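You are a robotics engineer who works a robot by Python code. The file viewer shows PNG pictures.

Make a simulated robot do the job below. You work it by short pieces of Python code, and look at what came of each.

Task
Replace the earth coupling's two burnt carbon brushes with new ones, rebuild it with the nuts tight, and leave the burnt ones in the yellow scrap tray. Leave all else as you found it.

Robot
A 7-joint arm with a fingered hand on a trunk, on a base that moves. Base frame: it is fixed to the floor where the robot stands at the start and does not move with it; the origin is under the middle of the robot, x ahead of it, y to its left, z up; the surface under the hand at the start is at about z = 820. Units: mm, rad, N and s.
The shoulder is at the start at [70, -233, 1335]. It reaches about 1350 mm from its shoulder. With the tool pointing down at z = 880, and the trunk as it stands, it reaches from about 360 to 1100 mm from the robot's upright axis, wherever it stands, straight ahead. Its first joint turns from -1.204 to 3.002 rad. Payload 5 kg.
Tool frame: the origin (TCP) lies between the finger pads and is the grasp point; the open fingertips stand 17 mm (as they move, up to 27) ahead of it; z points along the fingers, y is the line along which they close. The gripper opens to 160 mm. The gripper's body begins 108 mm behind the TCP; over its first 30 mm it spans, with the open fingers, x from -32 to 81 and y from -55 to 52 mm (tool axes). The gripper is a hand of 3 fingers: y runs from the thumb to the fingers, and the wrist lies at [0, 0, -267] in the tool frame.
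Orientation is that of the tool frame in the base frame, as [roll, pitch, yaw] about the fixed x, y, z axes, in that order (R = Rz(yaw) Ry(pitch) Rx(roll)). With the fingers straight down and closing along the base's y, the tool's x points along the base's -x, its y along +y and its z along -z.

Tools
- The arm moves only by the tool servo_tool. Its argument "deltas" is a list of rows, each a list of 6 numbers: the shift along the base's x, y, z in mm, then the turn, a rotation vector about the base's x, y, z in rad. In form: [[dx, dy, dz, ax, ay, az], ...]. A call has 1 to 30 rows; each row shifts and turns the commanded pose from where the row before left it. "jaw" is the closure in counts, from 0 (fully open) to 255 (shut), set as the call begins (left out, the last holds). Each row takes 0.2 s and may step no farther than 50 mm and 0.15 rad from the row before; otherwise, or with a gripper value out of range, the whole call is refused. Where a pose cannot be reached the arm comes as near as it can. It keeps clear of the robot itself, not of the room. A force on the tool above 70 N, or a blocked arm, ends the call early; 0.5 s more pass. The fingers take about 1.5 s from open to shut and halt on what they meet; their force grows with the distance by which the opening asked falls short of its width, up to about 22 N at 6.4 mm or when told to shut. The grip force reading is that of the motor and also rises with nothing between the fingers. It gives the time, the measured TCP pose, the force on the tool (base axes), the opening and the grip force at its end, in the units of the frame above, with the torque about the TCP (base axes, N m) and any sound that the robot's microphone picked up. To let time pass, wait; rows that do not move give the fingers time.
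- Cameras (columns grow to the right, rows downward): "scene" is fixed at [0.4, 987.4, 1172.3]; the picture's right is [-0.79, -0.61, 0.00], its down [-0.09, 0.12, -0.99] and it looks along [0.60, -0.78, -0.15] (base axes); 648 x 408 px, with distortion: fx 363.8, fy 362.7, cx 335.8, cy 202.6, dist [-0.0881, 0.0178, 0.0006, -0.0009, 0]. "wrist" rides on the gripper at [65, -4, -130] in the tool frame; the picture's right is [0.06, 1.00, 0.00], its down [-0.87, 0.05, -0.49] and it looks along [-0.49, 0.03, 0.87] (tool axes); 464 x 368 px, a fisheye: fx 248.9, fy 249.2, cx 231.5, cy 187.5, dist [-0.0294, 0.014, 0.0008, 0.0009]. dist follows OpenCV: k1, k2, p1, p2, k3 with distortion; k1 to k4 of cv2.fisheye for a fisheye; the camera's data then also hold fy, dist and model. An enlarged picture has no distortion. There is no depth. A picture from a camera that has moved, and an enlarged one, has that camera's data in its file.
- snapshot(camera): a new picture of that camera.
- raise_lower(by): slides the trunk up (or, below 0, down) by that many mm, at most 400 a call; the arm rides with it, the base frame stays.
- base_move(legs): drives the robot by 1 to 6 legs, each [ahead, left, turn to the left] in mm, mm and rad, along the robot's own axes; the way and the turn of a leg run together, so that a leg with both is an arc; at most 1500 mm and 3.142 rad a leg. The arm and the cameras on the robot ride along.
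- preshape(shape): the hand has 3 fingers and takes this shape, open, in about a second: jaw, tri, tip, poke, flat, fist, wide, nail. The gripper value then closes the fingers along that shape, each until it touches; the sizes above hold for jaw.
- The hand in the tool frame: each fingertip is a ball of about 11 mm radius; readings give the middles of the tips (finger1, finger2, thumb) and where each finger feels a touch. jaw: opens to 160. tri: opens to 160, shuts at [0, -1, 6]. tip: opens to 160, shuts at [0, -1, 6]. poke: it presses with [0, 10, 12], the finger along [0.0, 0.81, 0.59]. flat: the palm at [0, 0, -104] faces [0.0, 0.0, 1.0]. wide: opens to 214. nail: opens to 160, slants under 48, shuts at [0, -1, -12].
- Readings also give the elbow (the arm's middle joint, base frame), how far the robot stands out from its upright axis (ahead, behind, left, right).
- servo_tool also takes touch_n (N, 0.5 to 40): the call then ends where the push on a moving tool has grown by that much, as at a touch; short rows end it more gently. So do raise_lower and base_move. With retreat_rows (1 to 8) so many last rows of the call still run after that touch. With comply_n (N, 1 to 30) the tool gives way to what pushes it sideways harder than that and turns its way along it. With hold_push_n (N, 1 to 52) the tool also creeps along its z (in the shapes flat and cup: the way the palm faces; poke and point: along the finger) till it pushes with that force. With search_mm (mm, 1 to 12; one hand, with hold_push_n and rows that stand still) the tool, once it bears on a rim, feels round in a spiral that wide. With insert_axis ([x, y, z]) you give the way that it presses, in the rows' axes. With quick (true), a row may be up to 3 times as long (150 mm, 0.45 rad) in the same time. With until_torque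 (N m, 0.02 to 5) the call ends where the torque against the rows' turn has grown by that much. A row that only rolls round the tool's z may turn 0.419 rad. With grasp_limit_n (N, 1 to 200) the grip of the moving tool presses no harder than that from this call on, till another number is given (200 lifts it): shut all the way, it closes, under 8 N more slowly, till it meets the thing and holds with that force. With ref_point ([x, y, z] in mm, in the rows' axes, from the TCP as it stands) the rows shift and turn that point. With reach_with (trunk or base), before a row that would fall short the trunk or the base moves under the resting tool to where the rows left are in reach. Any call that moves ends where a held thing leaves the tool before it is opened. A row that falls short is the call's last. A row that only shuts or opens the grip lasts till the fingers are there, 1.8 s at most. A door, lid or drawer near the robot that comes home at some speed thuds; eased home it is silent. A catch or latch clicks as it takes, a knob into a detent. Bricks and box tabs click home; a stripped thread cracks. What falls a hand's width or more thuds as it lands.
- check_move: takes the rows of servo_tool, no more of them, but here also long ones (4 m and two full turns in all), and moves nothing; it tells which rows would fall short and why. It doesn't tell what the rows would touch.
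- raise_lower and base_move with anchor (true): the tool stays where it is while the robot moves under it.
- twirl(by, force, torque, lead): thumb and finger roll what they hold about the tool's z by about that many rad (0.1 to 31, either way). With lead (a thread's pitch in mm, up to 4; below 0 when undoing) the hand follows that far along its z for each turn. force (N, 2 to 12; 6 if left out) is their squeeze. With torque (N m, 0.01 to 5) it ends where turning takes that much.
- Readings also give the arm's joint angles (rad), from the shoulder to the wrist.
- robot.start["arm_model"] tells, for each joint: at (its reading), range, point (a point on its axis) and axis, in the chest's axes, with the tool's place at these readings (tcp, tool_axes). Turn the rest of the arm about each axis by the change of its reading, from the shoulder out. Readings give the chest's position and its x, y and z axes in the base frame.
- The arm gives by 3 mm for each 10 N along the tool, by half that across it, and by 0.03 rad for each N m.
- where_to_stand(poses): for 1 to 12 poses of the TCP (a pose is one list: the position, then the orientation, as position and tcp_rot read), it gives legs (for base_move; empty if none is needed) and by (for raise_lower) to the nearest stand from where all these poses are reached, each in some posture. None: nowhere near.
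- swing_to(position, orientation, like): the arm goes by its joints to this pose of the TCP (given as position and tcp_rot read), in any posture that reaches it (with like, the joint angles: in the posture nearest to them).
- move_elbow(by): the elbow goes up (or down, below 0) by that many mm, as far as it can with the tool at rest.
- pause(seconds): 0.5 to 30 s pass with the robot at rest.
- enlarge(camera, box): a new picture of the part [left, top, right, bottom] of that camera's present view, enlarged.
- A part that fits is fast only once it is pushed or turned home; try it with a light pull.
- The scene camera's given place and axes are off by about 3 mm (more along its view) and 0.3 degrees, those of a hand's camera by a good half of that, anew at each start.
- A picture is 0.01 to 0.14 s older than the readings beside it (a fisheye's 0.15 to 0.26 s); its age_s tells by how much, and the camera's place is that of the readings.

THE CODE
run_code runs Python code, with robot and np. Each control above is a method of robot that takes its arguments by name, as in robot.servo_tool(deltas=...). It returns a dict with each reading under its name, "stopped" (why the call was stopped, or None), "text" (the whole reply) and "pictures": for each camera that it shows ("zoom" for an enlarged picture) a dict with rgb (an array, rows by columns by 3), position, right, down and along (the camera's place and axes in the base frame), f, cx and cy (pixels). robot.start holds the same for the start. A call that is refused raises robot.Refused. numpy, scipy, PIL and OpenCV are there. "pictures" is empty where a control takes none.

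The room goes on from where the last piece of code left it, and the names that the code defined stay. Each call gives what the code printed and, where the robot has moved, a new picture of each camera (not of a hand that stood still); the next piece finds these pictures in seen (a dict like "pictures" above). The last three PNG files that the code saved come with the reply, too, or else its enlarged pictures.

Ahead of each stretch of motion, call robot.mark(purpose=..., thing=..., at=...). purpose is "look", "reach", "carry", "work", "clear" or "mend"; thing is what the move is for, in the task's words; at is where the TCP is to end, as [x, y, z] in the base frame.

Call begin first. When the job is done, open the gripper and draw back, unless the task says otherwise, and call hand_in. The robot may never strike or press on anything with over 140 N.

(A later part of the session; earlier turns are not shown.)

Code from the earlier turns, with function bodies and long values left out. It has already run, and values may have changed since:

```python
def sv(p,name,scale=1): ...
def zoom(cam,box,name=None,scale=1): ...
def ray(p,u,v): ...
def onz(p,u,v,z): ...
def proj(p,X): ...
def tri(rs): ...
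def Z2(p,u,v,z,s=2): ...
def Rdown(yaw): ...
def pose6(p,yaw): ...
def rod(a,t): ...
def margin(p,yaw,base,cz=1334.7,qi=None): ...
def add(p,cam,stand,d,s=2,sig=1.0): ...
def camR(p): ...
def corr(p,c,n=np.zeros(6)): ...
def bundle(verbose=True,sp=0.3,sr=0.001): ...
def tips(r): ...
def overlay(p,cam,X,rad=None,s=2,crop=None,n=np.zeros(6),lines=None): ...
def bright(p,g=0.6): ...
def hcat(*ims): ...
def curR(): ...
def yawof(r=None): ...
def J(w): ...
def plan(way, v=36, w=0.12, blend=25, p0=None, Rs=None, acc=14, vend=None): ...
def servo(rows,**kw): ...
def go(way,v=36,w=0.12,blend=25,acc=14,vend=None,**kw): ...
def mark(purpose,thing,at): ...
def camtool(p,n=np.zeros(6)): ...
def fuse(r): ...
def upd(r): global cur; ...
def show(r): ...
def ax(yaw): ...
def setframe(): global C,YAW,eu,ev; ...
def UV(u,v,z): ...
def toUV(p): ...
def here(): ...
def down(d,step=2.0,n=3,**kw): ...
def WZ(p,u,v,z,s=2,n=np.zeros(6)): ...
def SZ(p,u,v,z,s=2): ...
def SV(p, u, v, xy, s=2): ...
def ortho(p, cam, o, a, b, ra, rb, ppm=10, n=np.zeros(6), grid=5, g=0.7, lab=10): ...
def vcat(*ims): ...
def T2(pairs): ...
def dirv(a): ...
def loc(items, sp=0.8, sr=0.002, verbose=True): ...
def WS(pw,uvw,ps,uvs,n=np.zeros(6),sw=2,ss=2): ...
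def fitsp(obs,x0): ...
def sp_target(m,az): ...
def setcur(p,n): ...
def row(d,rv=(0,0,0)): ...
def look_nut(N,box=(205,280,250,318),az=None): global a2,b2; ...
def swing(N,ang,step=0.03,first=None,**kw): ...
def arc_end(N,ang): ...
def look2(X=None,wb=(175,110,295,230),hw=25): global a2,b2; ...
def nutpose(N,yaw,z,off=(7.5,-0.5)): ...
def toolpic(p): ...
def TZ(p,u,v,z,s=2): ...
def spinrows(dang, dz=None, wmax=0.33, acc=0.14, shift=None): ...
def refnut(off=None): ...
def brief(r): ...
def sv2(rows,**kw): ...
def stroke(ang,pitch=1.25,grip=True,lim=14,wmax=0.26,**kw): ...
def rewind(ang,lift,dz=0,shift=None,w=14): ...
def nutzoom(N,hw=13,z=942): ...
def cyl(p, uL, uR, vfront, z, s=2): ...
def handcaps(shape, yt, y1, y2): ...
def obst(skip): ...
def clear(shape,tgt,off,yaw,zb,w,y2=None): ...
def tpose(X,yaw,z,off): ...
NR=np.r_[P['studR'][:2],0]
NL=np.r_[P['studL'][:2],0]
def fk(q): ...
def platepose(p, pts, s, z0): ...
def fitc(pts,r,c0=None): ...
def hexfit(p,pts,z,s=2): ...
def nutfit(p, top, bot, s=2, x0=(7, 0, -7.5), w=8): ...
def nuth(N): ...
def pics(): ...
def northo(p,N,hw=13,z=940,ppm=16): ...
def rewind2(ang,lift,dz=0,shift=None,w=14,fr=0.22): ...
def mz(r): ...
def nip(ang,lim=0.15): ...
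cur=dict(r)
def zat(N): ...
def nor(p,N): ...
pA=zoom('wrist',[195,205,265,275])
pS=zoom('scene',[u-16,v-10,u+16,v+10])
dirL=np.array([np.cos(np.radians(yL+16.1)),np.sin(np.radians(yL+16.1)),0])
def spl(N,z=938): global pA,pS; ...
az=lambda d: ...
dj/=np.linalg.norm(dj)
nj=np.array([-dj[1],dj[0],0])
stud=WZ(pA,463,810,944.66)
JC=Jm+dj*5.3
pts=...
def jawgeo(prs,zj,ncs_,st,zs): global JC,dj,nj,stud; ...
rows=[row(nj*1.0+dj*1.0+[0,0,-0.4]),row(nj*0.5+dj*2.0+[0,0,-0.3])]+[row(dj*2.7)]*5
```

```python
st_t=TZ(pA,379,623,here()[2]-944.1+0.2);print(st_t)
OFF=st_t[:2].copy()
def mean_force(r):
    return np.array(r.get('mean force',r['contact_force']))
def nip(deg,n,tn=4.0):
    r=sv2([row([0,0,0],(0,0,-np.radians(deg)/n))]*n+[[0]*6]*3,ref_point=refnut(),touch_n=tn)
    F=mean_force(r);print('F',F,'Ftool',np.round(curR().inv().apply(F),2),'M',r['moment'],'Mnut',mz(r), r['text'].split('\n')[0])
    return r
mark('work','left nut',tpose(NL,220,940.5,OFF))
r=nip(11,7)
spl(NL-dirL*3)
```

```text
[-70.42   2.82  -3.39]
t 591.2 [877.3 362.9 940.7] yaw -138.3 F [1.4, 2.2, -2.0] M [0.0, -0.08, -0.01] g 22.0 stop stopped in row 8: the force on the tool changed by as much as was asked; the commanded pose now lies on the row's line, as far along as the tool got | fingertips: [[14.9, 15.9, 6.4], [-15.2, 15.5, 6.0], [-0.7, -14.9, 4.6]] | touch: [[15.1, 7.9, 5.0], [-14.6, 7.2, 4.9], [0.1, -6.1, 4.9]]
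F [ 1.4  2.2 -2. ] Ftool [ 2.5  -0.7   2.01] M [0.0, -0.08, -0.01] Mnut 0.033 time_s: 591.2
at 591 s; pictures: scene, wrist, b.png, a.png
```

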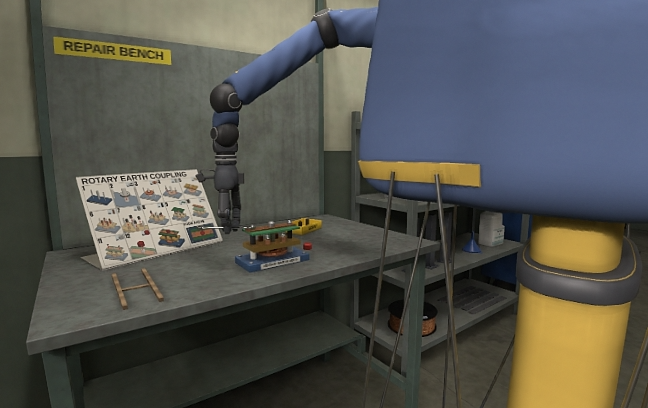

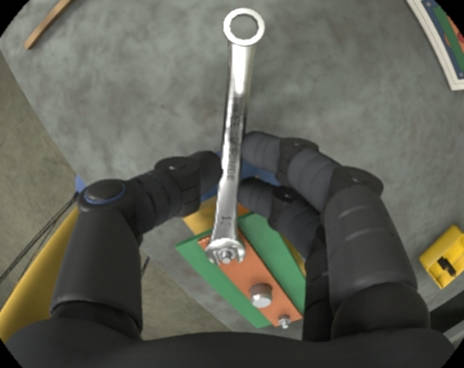

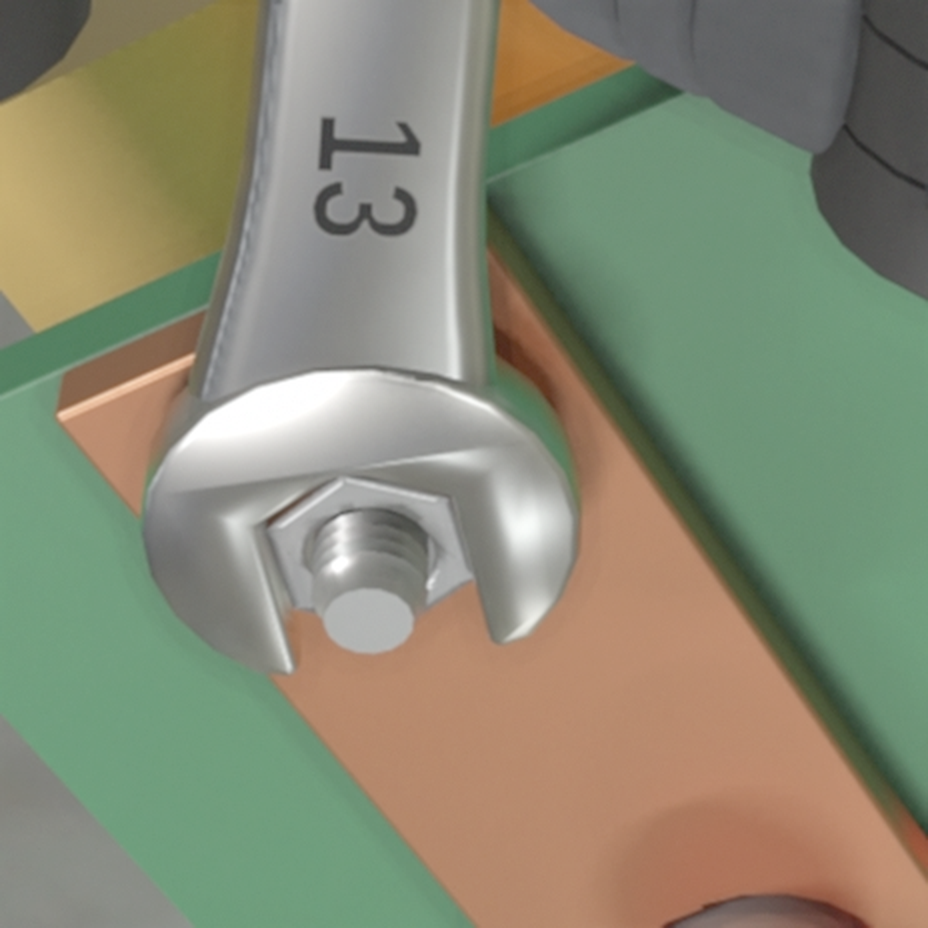

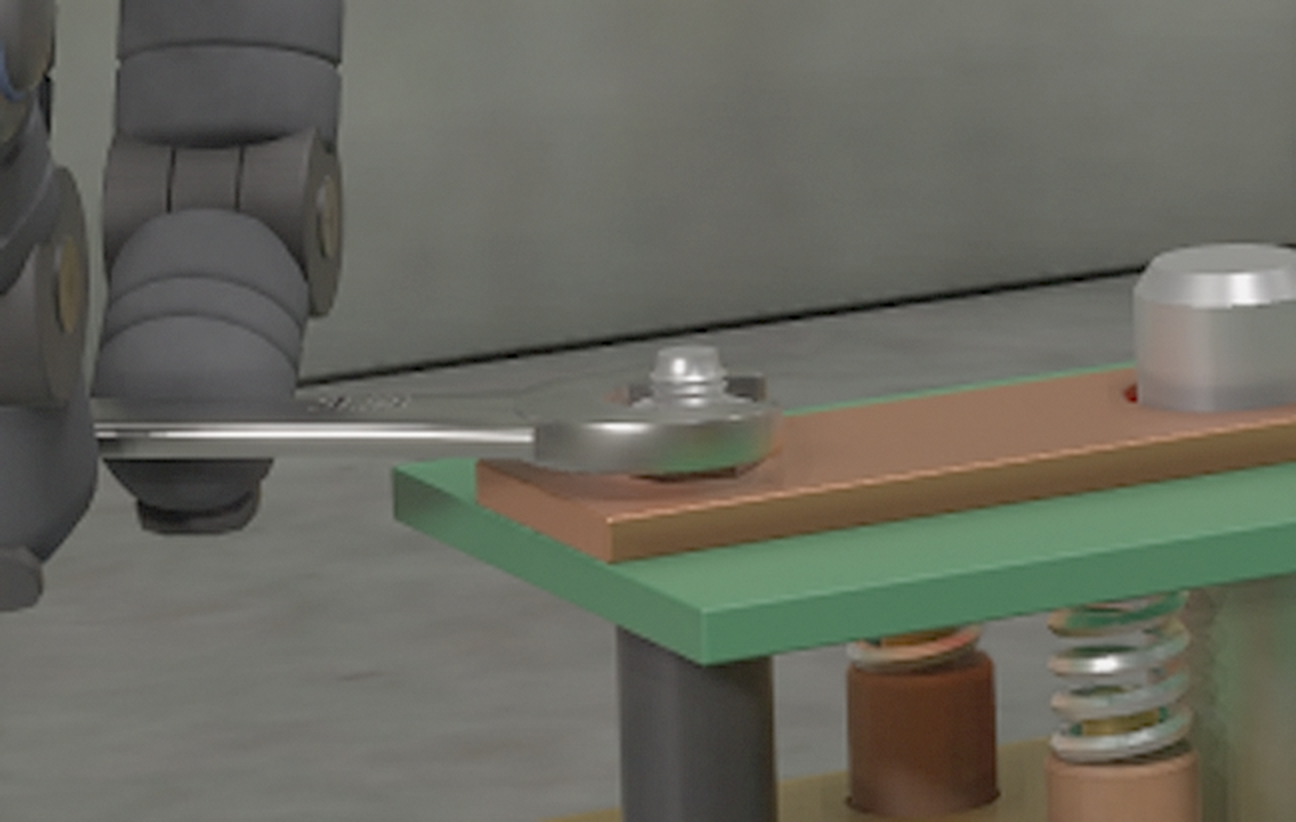

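```python
jawgeo([(252,525),(290,672),(452,497),(499,642)],939.6,[(346,478),(268,527),(296,607),(473,575),(445,497)],(368,620),944.4)
print(WZ(pA,60,414,932.3),WZ(pA,200,362,932.3),az(WZ(pA,60,414,932.3)-WZ(pA,200,362,932.3)))
r=robot.pause(seconds=1.0);print(r['text'])
```

```text
jaw az 236.6 gaps 13.77 14.94 lat 0.11 along -0.03
corners [(np.float64(57.3), np.float64(7.29), np.float64(0.02)), (np.float64(54.3), np.float64(7.42), np.float64(-6.15)), (np.float64(58.3), np.float64(7.12), np.float64(-5.95)), (np.float64(1.1), np.float64(7.31), np.float64(6.72)), (np.float64(1.7), np.float64(7.48), np.float64(6.23))]
[815.95 335.39 932.3 ] [826.32 331.73 932.3 ] 160.56750658470742
time_s: 592.2
position: [877.8, 362.8, 940.5]
tcp_rot: [-3.134, -0.003, 0.729]
contact_force: [0.1, 1.2, -0.3]
mean force: [0.67, 1.04, -0.89]
moment: [-0.01, -0.01, -0.01]
width: 9.4
grip_force: 22.0
shape: jaw
fingertips: [[14.9, 15.9, 6.4], [-15.2, 15.5, 6.0], [-0.7, -14.9, 4.6]]
touch: [[15.2, 8.5, 5.8], [-14.9, 7.9, 5.7], [0.4, -7.0, 5.2]]
joint angles: [1.833, 0.215, -2.255, 1.763, -0.908, 0.14, -2.365]
elbow: [760.7, 36.2, 1556.7]
trunk travel left (down, up): [-826.0, 114.0]
robot x, y, heading: [150.9, 361.3, -0.005]
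stands out: [797.0, 280.0, 280.0, 414.0]
chest position: [158.7, 356.8, 1436.4]
chest axes: [[1.0, -0.0027, -0.0052], [0.0027, 1.0, 0.0022], [0.0052, -0.0022, 1.0]]
at 592 s; pictures: scene, wrist
```

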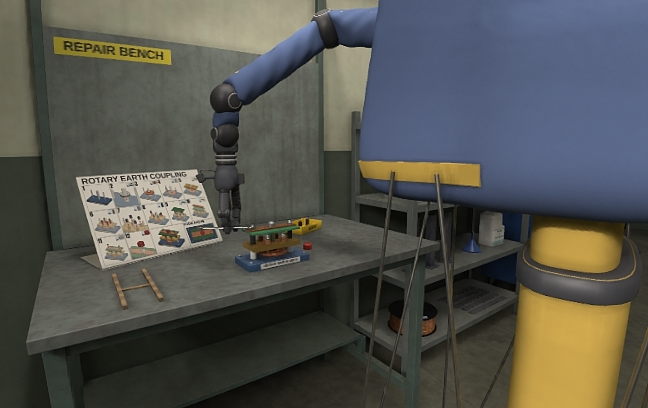

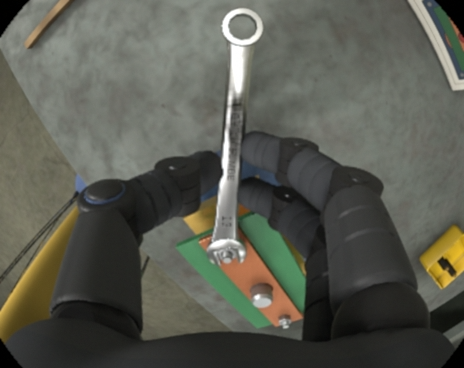

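```python
OFF=TZ(pA,368,620,-3.4)[:2].copy();print(OFF)
r=nip(8,6,tn=7.0)
spl(NL-dirL*3)
```

```text
[-70.17   2.07]
t 594.2 [881.9 357.4 940.7] yaw -145.9 F [-2.2, 1.0, -1.4] M [0.03, 0.02, 0.03] g 22.1 stop None | fingertips: [[14.9, 15.9, 6.4], [-15.2, 15.5, 6.0], [-0.7, -14.9, 4.6]] | touch: [[14.4, 7.1, 4.8], [-15.3, 7.8, 4.3], [-0.3, -6.1, 4.7]]
F [-2.27  0.9  -0.83] Ftool [-1.38 -2.01  0.85] M [0.03, 0.02, 0.03] Mnut 0.177 time_s: 594.2
at 594 s; pictures: scene, wrist, b.png, a.png
```

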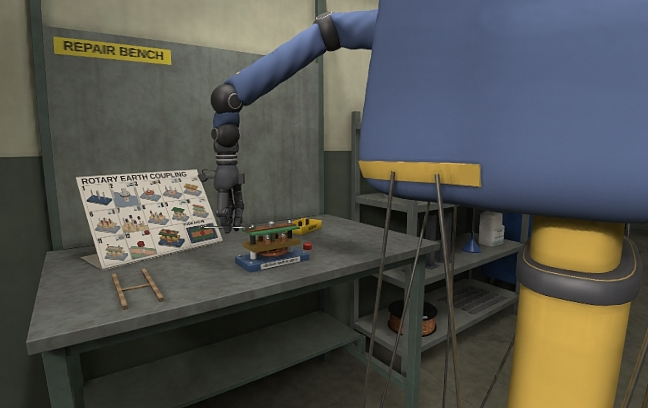

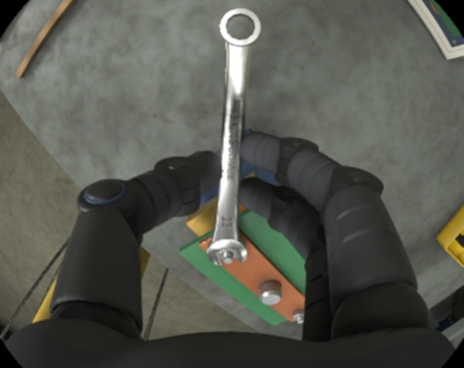

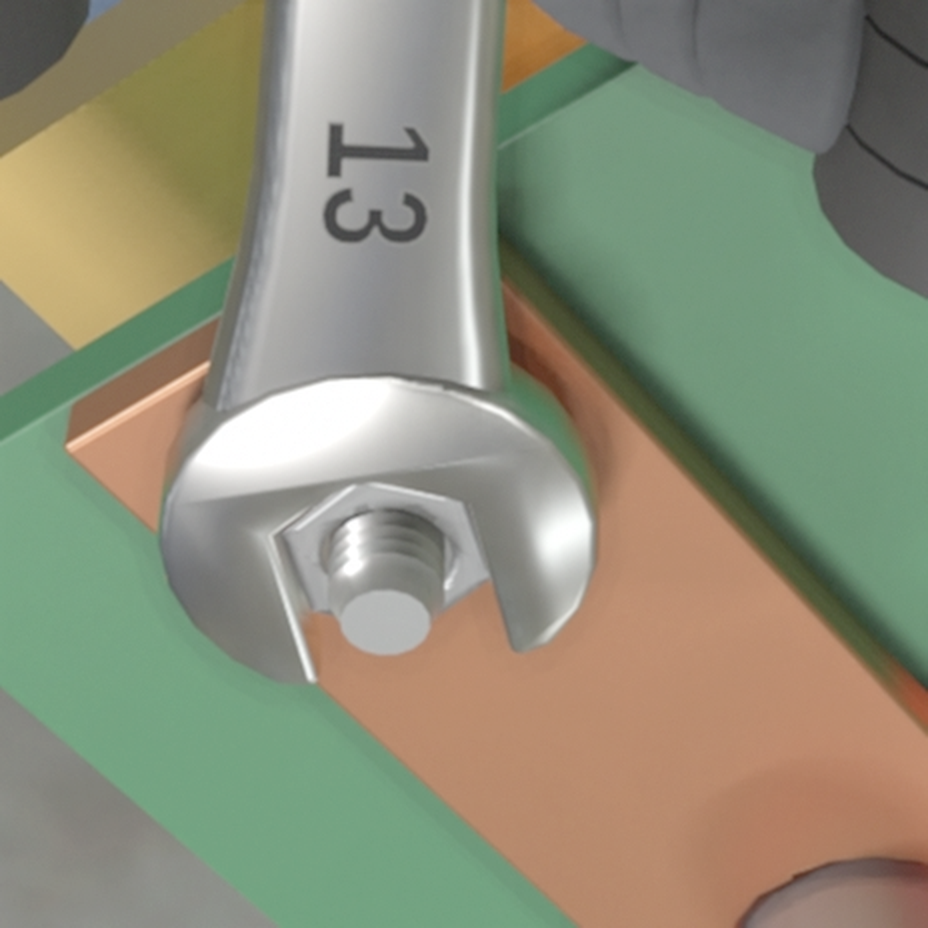

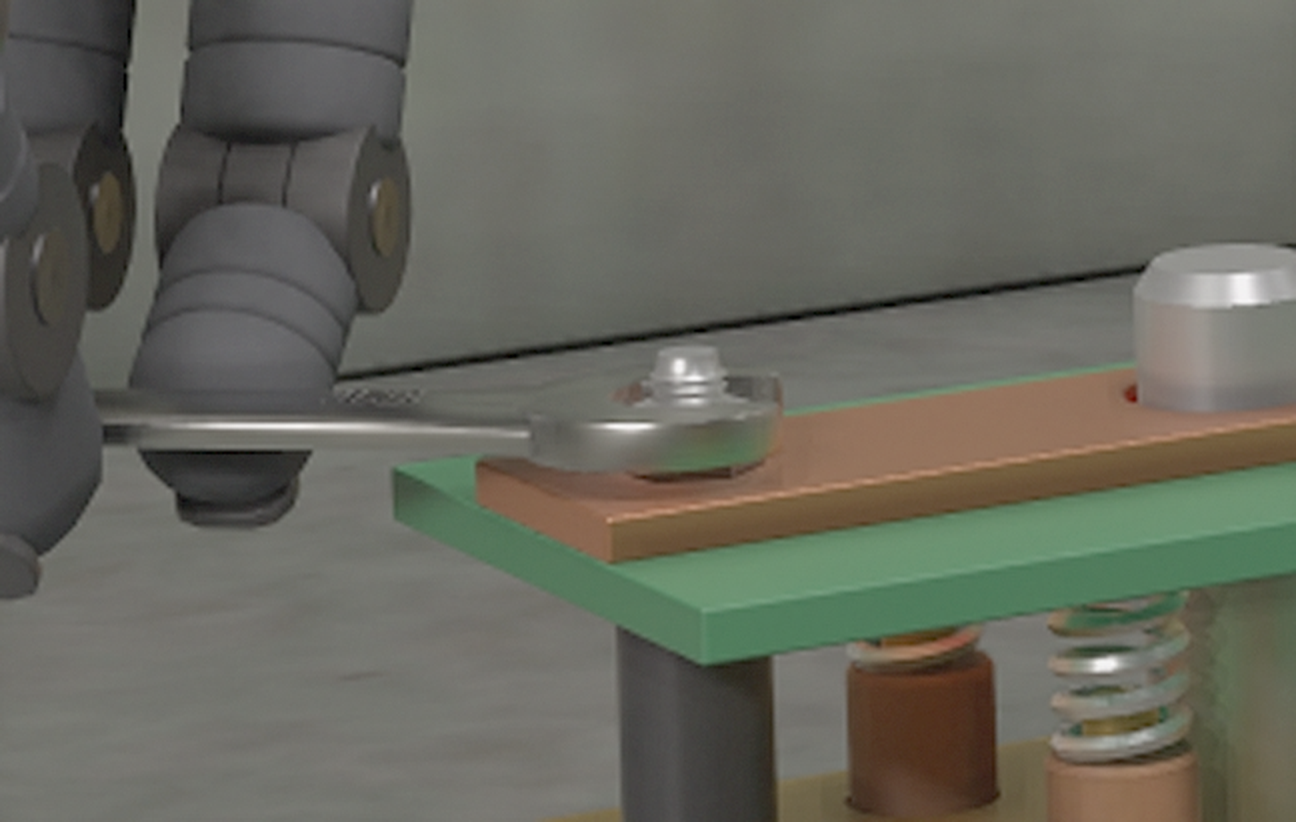

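```python
OFF=TZ(pA,386,622,-3.4)[:2].copy();print(OFF)
mark('work','left nut',tpose(NL,200,940.5,OFF))
r=nip(12,8,tn=5.0);print([l for l in r['text'].split('\n') if 'sound' in l or 'heard' in l], set(r.keys())-set(cur.keys()))
spl(NL-dirL*3)
```

```text
[-70.29   3.28]
t 596.6 [889.8 344.8 941.5] yaw -158.3 F [-2.5, 1.1, 0.2] M [0.0, 0.0, 0.03] g 21.8 stop None | fingertips: [[14.9, 15.9, 6.4], [-15.2, 15.5, 6.0], [-0.7, -14.9, 4.6]] | touch: [[15.1, 7.3, 6.1], [-15.1, 8.5, 5.1], [-0.7, -6.4, 5.2]]
F [-3.1   1.23 -0.56] Ftool [-2.43 -2.28  0.57] M [0.0, 0.0, 0.03] Mnut 0.173 time_s: 596.6
[] set()
at 597 s; pictures: scene, wrist, b.png, a.png
```

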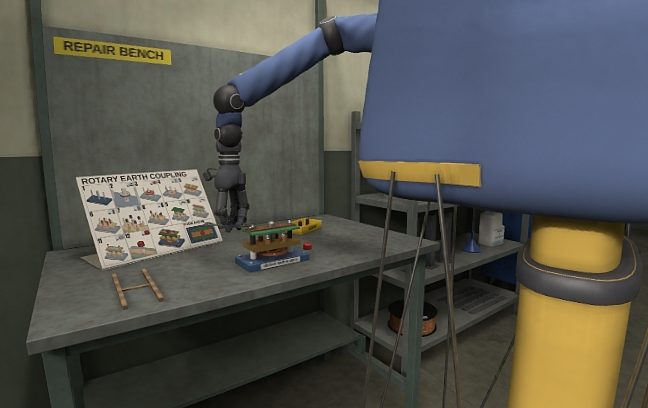

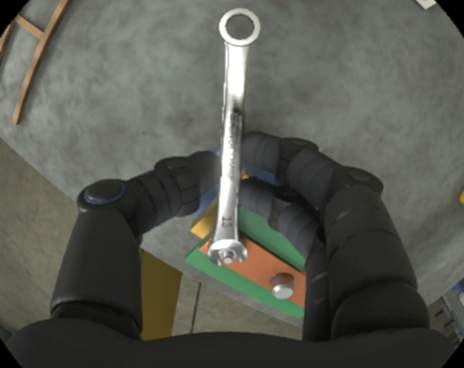

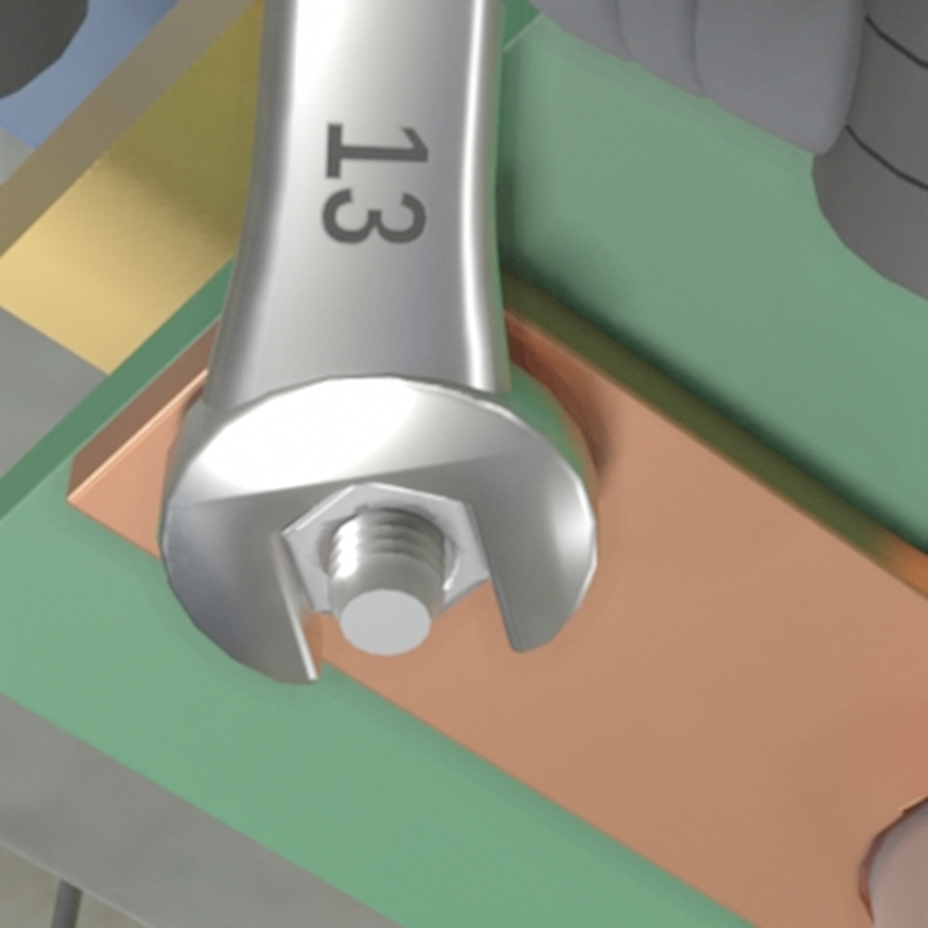

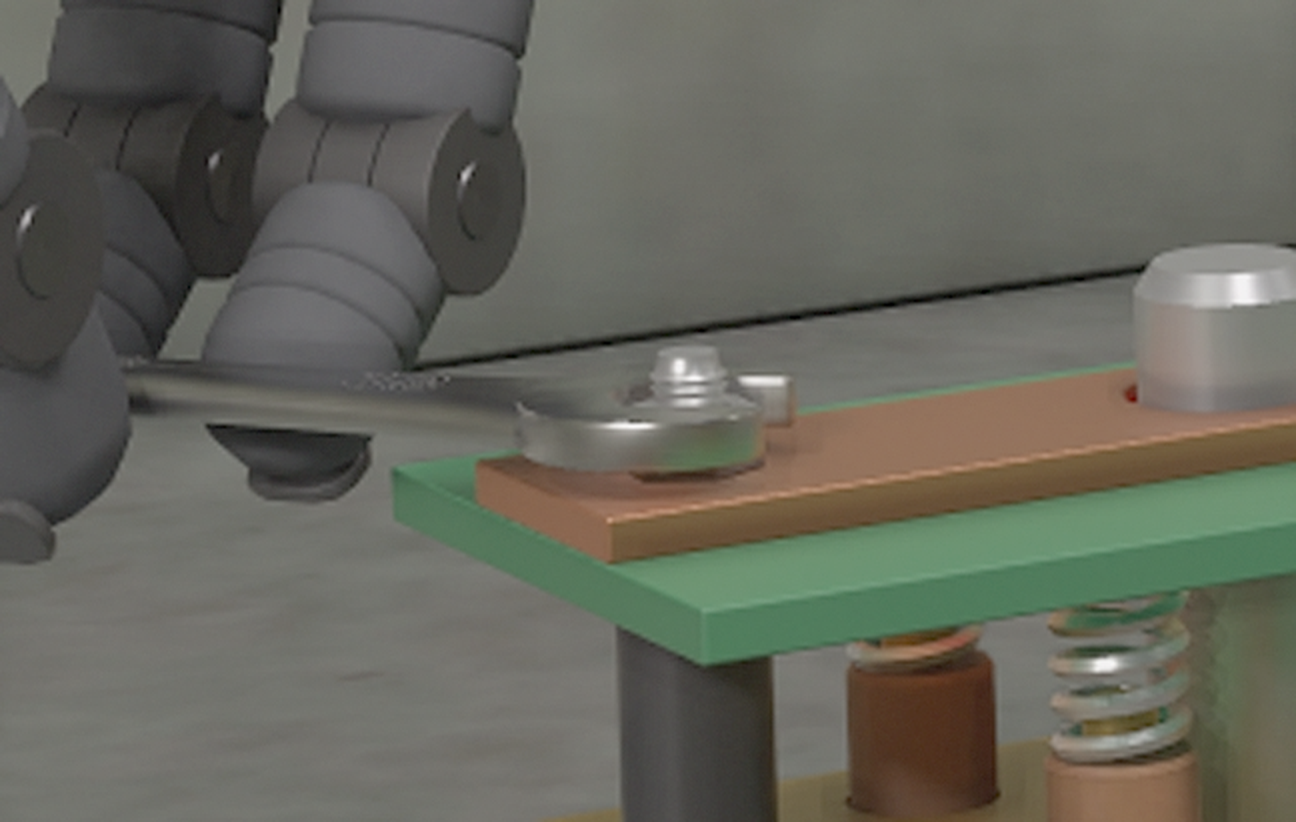

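```python
def nip(deg,n,tn=4.0,sh=(0,0,0)):
    s=curR().apply(sh)/n
    r=sv2([row(s,(0,0,-np.radians(deg)/n))]*n+[[0]*6]*3,ref_point=refnut(),touch_n=tn)
    F=mean_force(r);Ft=curR().inv().apply(F)
    v=np.array(refnut())/1000
    print('Ftool',np.round(Ft,2),'M',r['moment'],'Mnut',round(r['moment'][2]-(v[0]*F[1]-v[1]*F[0]),3),[l for l in r['text'].split('\n') if 'sound' in l or 'heard' in l])
    return r
mark('work','left nut',tpose(NL,185,940.5,OFF))
r=nip(16,9,tn=4.0,sh=(-0.4,0,0))
spl(NL-dirL*3)
```

```text
t 599.2 [895.7 325.1 940.6] yaw -174.3 F [-3.7, 2.9, 0.0] M [0.03, -0.01, 0.07] g 21.7 stop None | fingertips: [[14.9, 15.9, 6.4], [-15.2, 15.5, 6.0], [-0.7, -14.9, 4.6]] | touch: [[14.2, 7.0, 4.0], [-14.9, 6.4, 4.5], [0.3, -5.2, 4.8]]
Ftool [-3.62 -2.78  0.51] M [0.03, -0.01, 0.07] Mnut 0.278 []
at 599 s; pictures: scene, wrist, b.png, a.png
```

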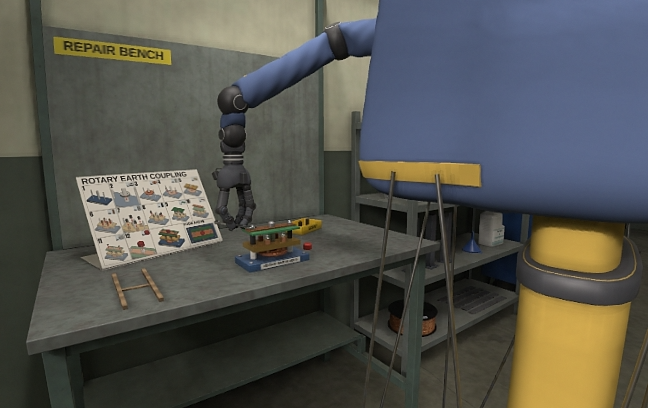

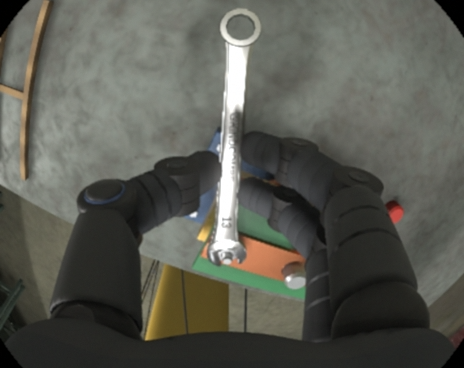

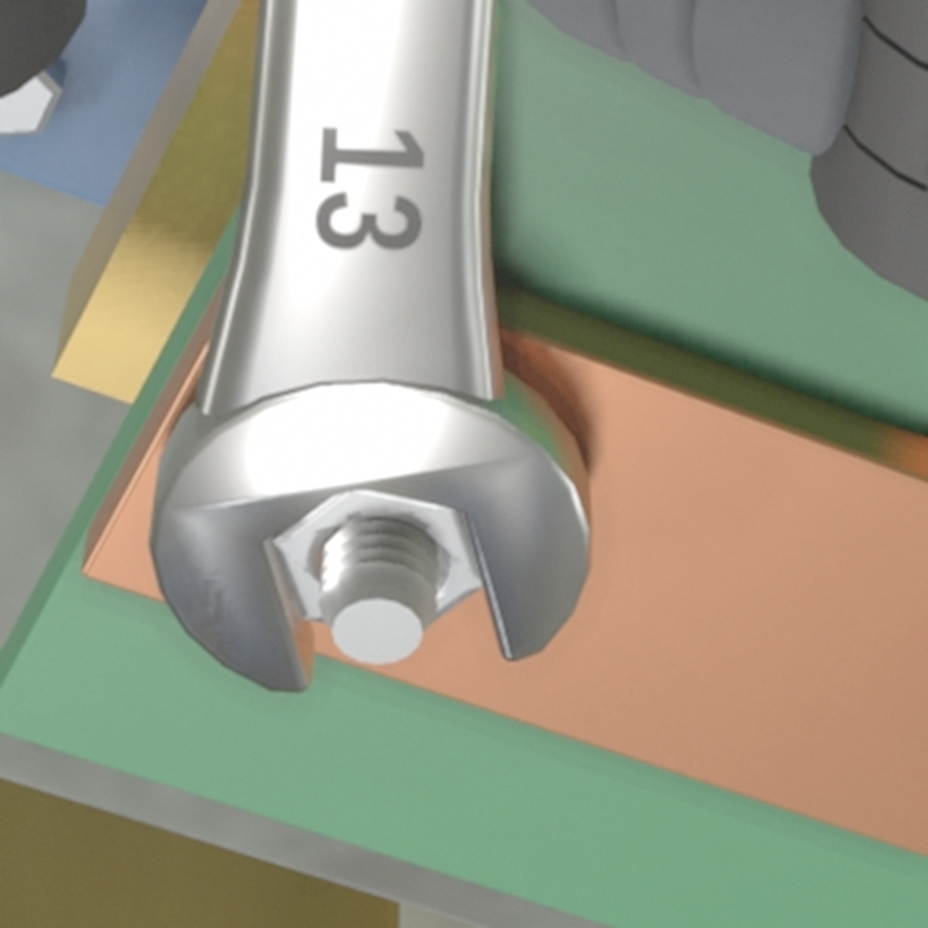

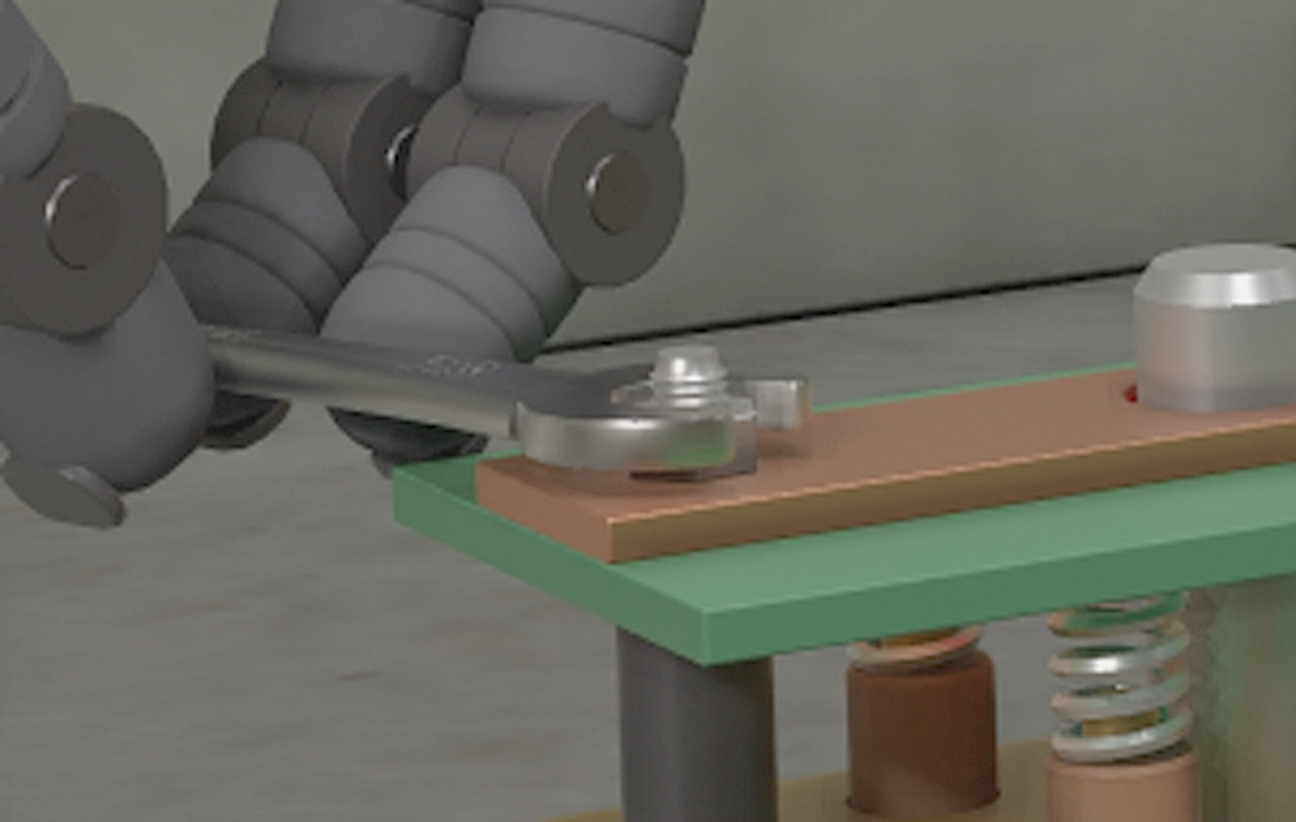

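```python
OFF=TZ(pA,377,631,-3.4)[:2].copy();print(OFF)
mark('work','left nut',tpose(NL,175,940.5,OFF))
r=nip(11,7,tn=3.5,sh=(-0.5,0,0))
spl(NL-dirL*3)
```

```text
[-71.16   2.72]
t 601.4 [895.9 313.  940.2] yaw 174.6 F [-1.4, 5.3, -0.9] M [0.01, 0.03, 0.05] g 22.3 stop None | fingertips: [[14.9, 15.9, 6.4], [-15.2, 15.5, 6.0], [-0.7, -14.9, 4.6]] | touch: [[15.1, 6.5, 4.7], [-14.2, 6.5, 5.0], [-0.1, -5.7, 4.8]]
Ftool [-2.05 -3.9   0.75] M [0.01, 0.03, 0.05] Mnut 0.333 []
at 601 s; pictures: scene, wrist, b.png, a.png
```

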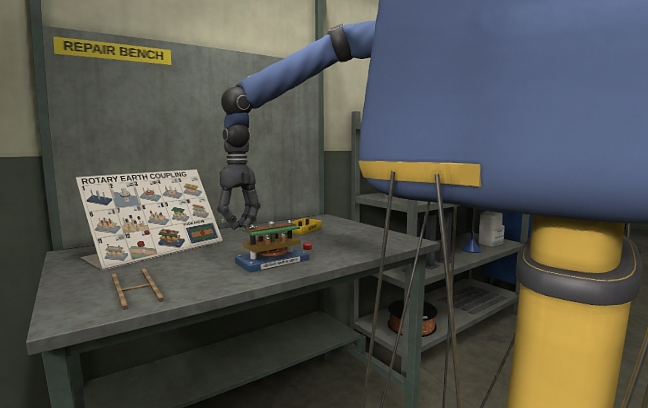

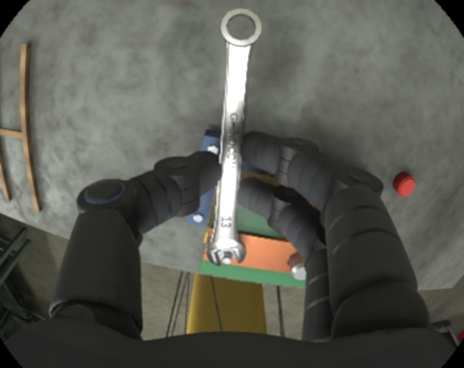

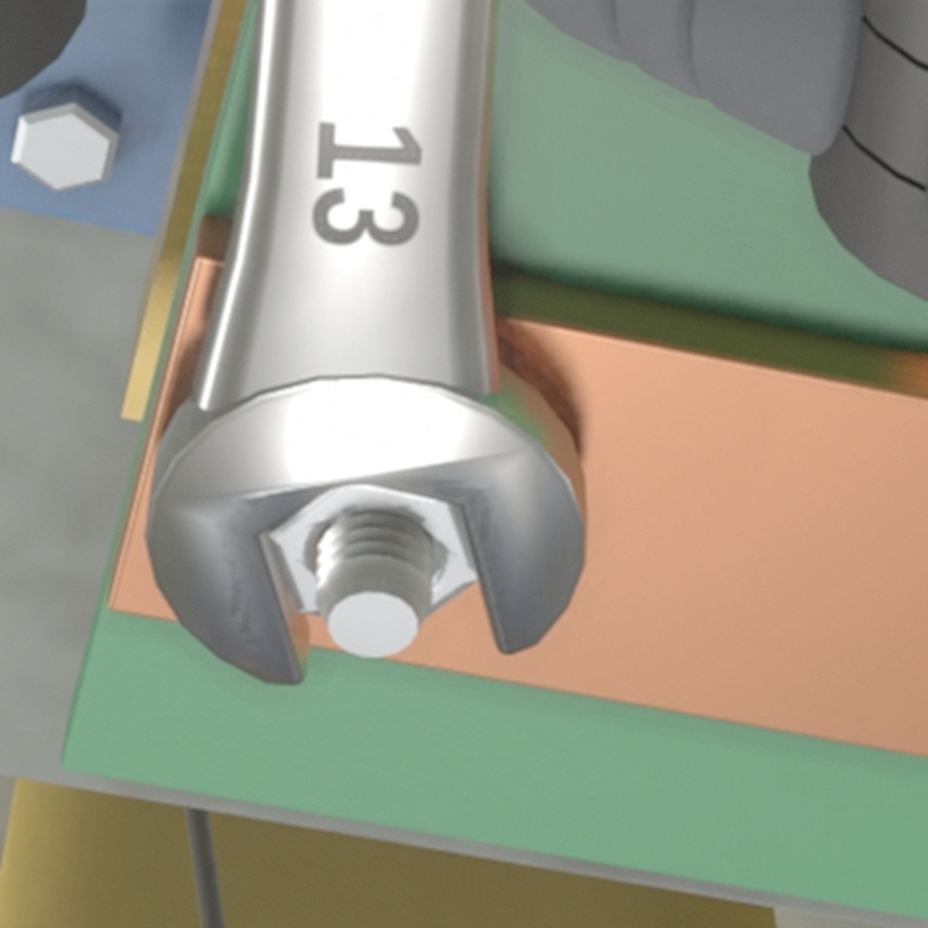

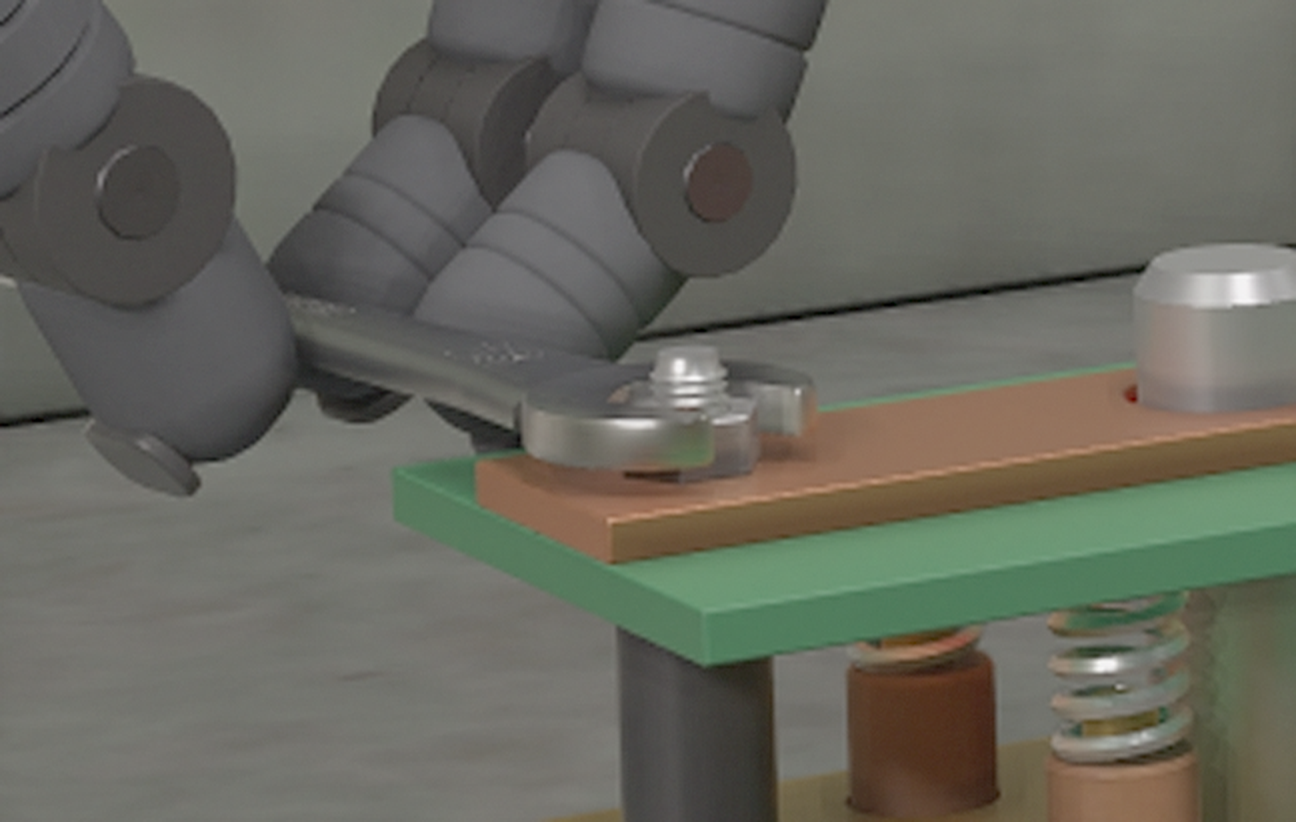

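```python
jawgeo([(259,538),(301,681),(460,503),(503,652)],939.4,[(352,486),(271,536),(301,612),(478,578),(452,504)],(372,624),944.3)
OFF=TZ(pA,372,624,-3.4)[:2].copy();print(OFF)
yR=162.9
dirR=np.array([np.cos(np.radians(yR+16.0)),np.sin(np.radians(yR+16.0)),0])
mark('clear','left nut',here()-dj*22)
r=sv2([row([0,0,0],(0,0,np.radians(1.5)))]*2+[[0]*6]*2,ref_point=refnut())
print(np.round(curR().inv().apply(mean_force(r)),2))
```

```text
jaw az 189.6 gaps 14.01 14.48 lat 0.04 along -0.67
corners [(np.float64(10.2), np.float64(6.9), np.float64(-0.02)), (np.float64(11.3), np.float64(7.35), np.float64(-6.43)), (np.float64(12.4), np.float64(7.2), np.float64(-6.01)), (np.float64(15.0), np.float64(7.32), np.float64(6.7)), (np.float64(12.4), np.float64(7.42), np.float64(6.28))]
[-70.53   2.35]
t 602.5 [896.4 314.3 940.7] yaw 177.6 F [-0.3, 1.4, -0.7] M [0.04, 0.02, -0.06] g 21.8 stop None | fingertips: [[14.9, 15.9, 6.4], [-15.2, 15.5, 6.0], [-0.7, -14.9, 4.6]] | touch: [[15.6, 7.8, 5.5], [-14.6, 6.9, 4.9], [-0.3, -6.1, 4.6]]
[-0.25 -1.39  0.75]
at 603 s; pictures: scene, wrist
```

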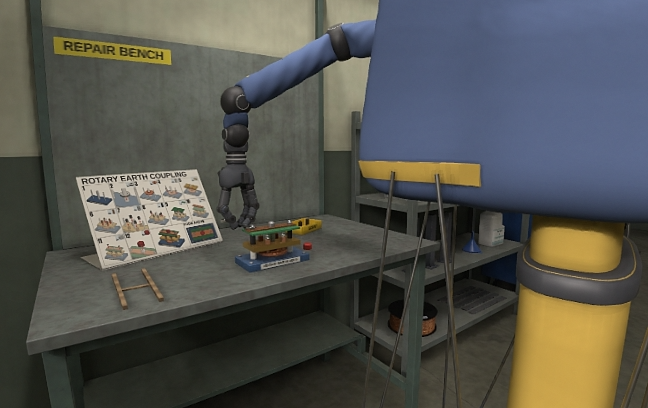

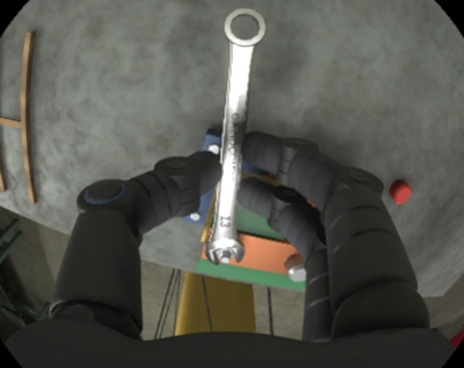

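```python
spl(NL-dirL*3)
```

```text
at 603 s; pictures: b.png, a.png
```

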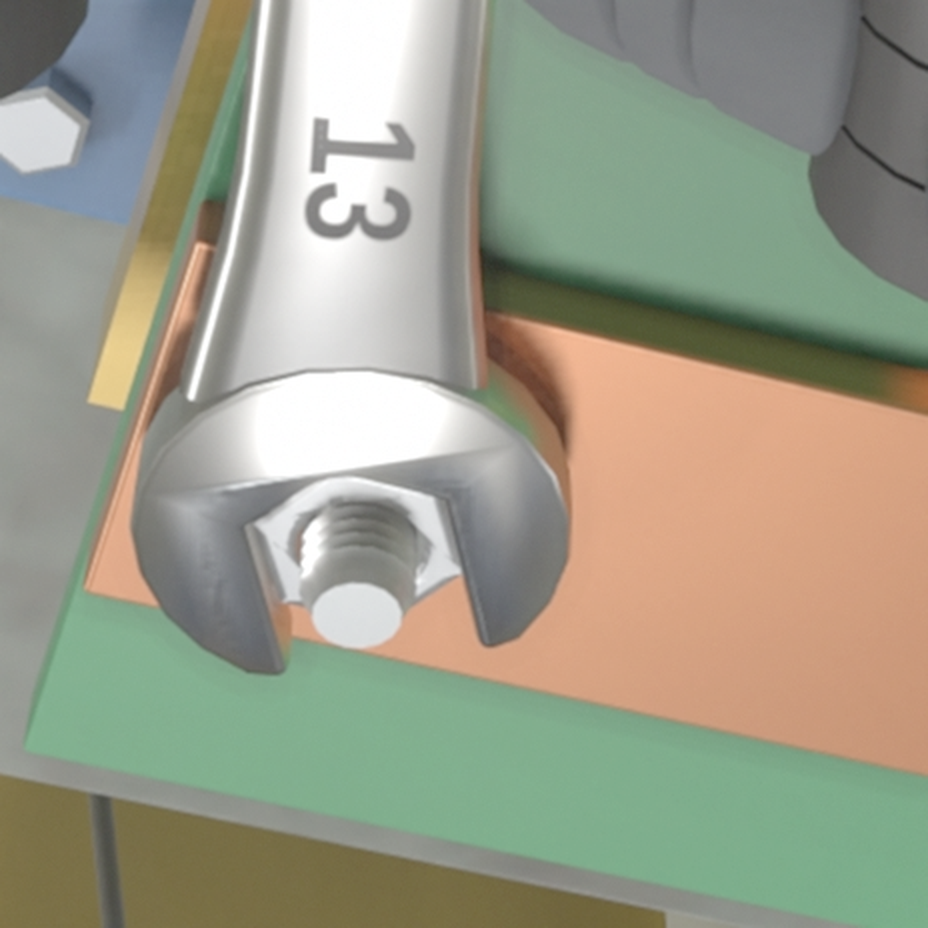

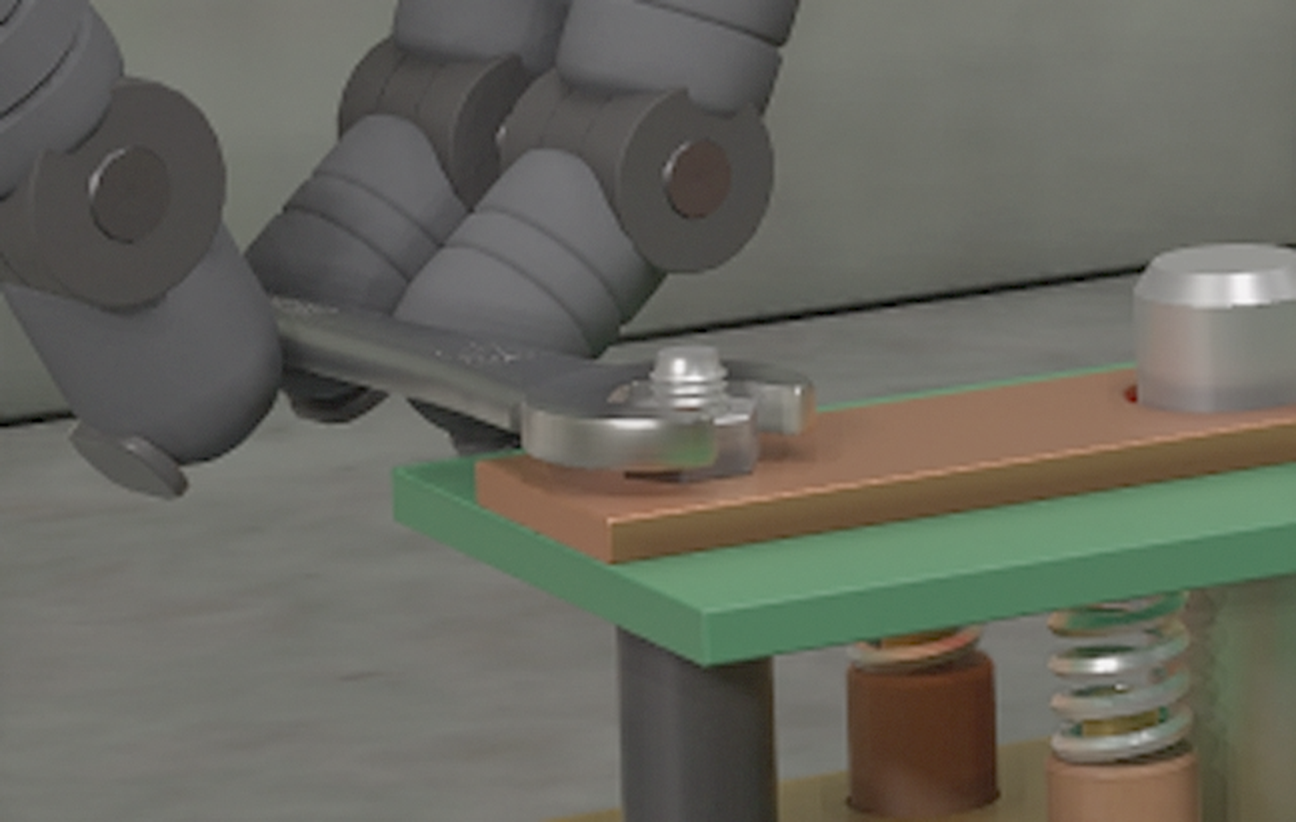

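```python
d192=np.array([np.cos(np.radians(192)),np.sin(np.radians(192)),0]);ex,ey=ax(yawof())
r=sv2([row(-ey*0.9-d192*0.6),row(-d192*2.5),row(-d192*4),row(-d192*5),row(-d192*5+[0,0,0.7])],touch_n=4.5)
if not r['stopped']:
    OFF=np.array([-70.4,2.8])
    preR=tpose(NR-dirR*21,yR,941.6,OFF)
    mark('carry','spanner',preR)
    way=[(tpose(UV(66,36,0),175,945,OFF),175),(tpose(UV(-48,36,0),164,945,OFF),164),(preR,yR)]
    r=go(way,v=22,w=0.1,blend=15,acc=6,vend=4)
    spl(NR-dirR*10)
```

```text
t 603.9 [914.2 317.7 941.6] yaw 177.8 F [0.5, 0.4, -0.4] M [-0.02, 0.02, 0.01] g 22.4 stop None | fingertips: [[14.9, 15.9, 6.4], [-15.2, 15.5, 6.0], [-0.7, -14.9, 4.6]] | touch: [[14.8, 8.4, 5.1], [-14.3, 8.2, 5.0], [-0.3, -6.0, 5.5]]
t 606.6 pos [881.44, 178.33, 942.19] (read [882.0, 178.8, 941.4] cam [881.2 178.1 942.5] ) yaw 163.1 rot [3.1387, 0.0021] F [-0.7, 0.0, -1.6] M [0.0, 0.04, 0.01] w 9.6 g 21.9 stop None
   fingertips: [[14.9, 15.9, 6.4], [-15.2, 15.5, 6.0], [-0.7, -14.9, 4.6]] | touch: [[15.7, 7.7, 4.6], [-15.3, 8.8, 4.2], [0.8, -6.0, 5.5]] | joint angles: [1.791, 0.552, -2.197, 1.84, -1.037, 0.049, -1.607] | joints allow a turn about the tool's z of: [4.712, -1.396]
at 607 s; pictures: scene, wrist, b.png, a.png
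```

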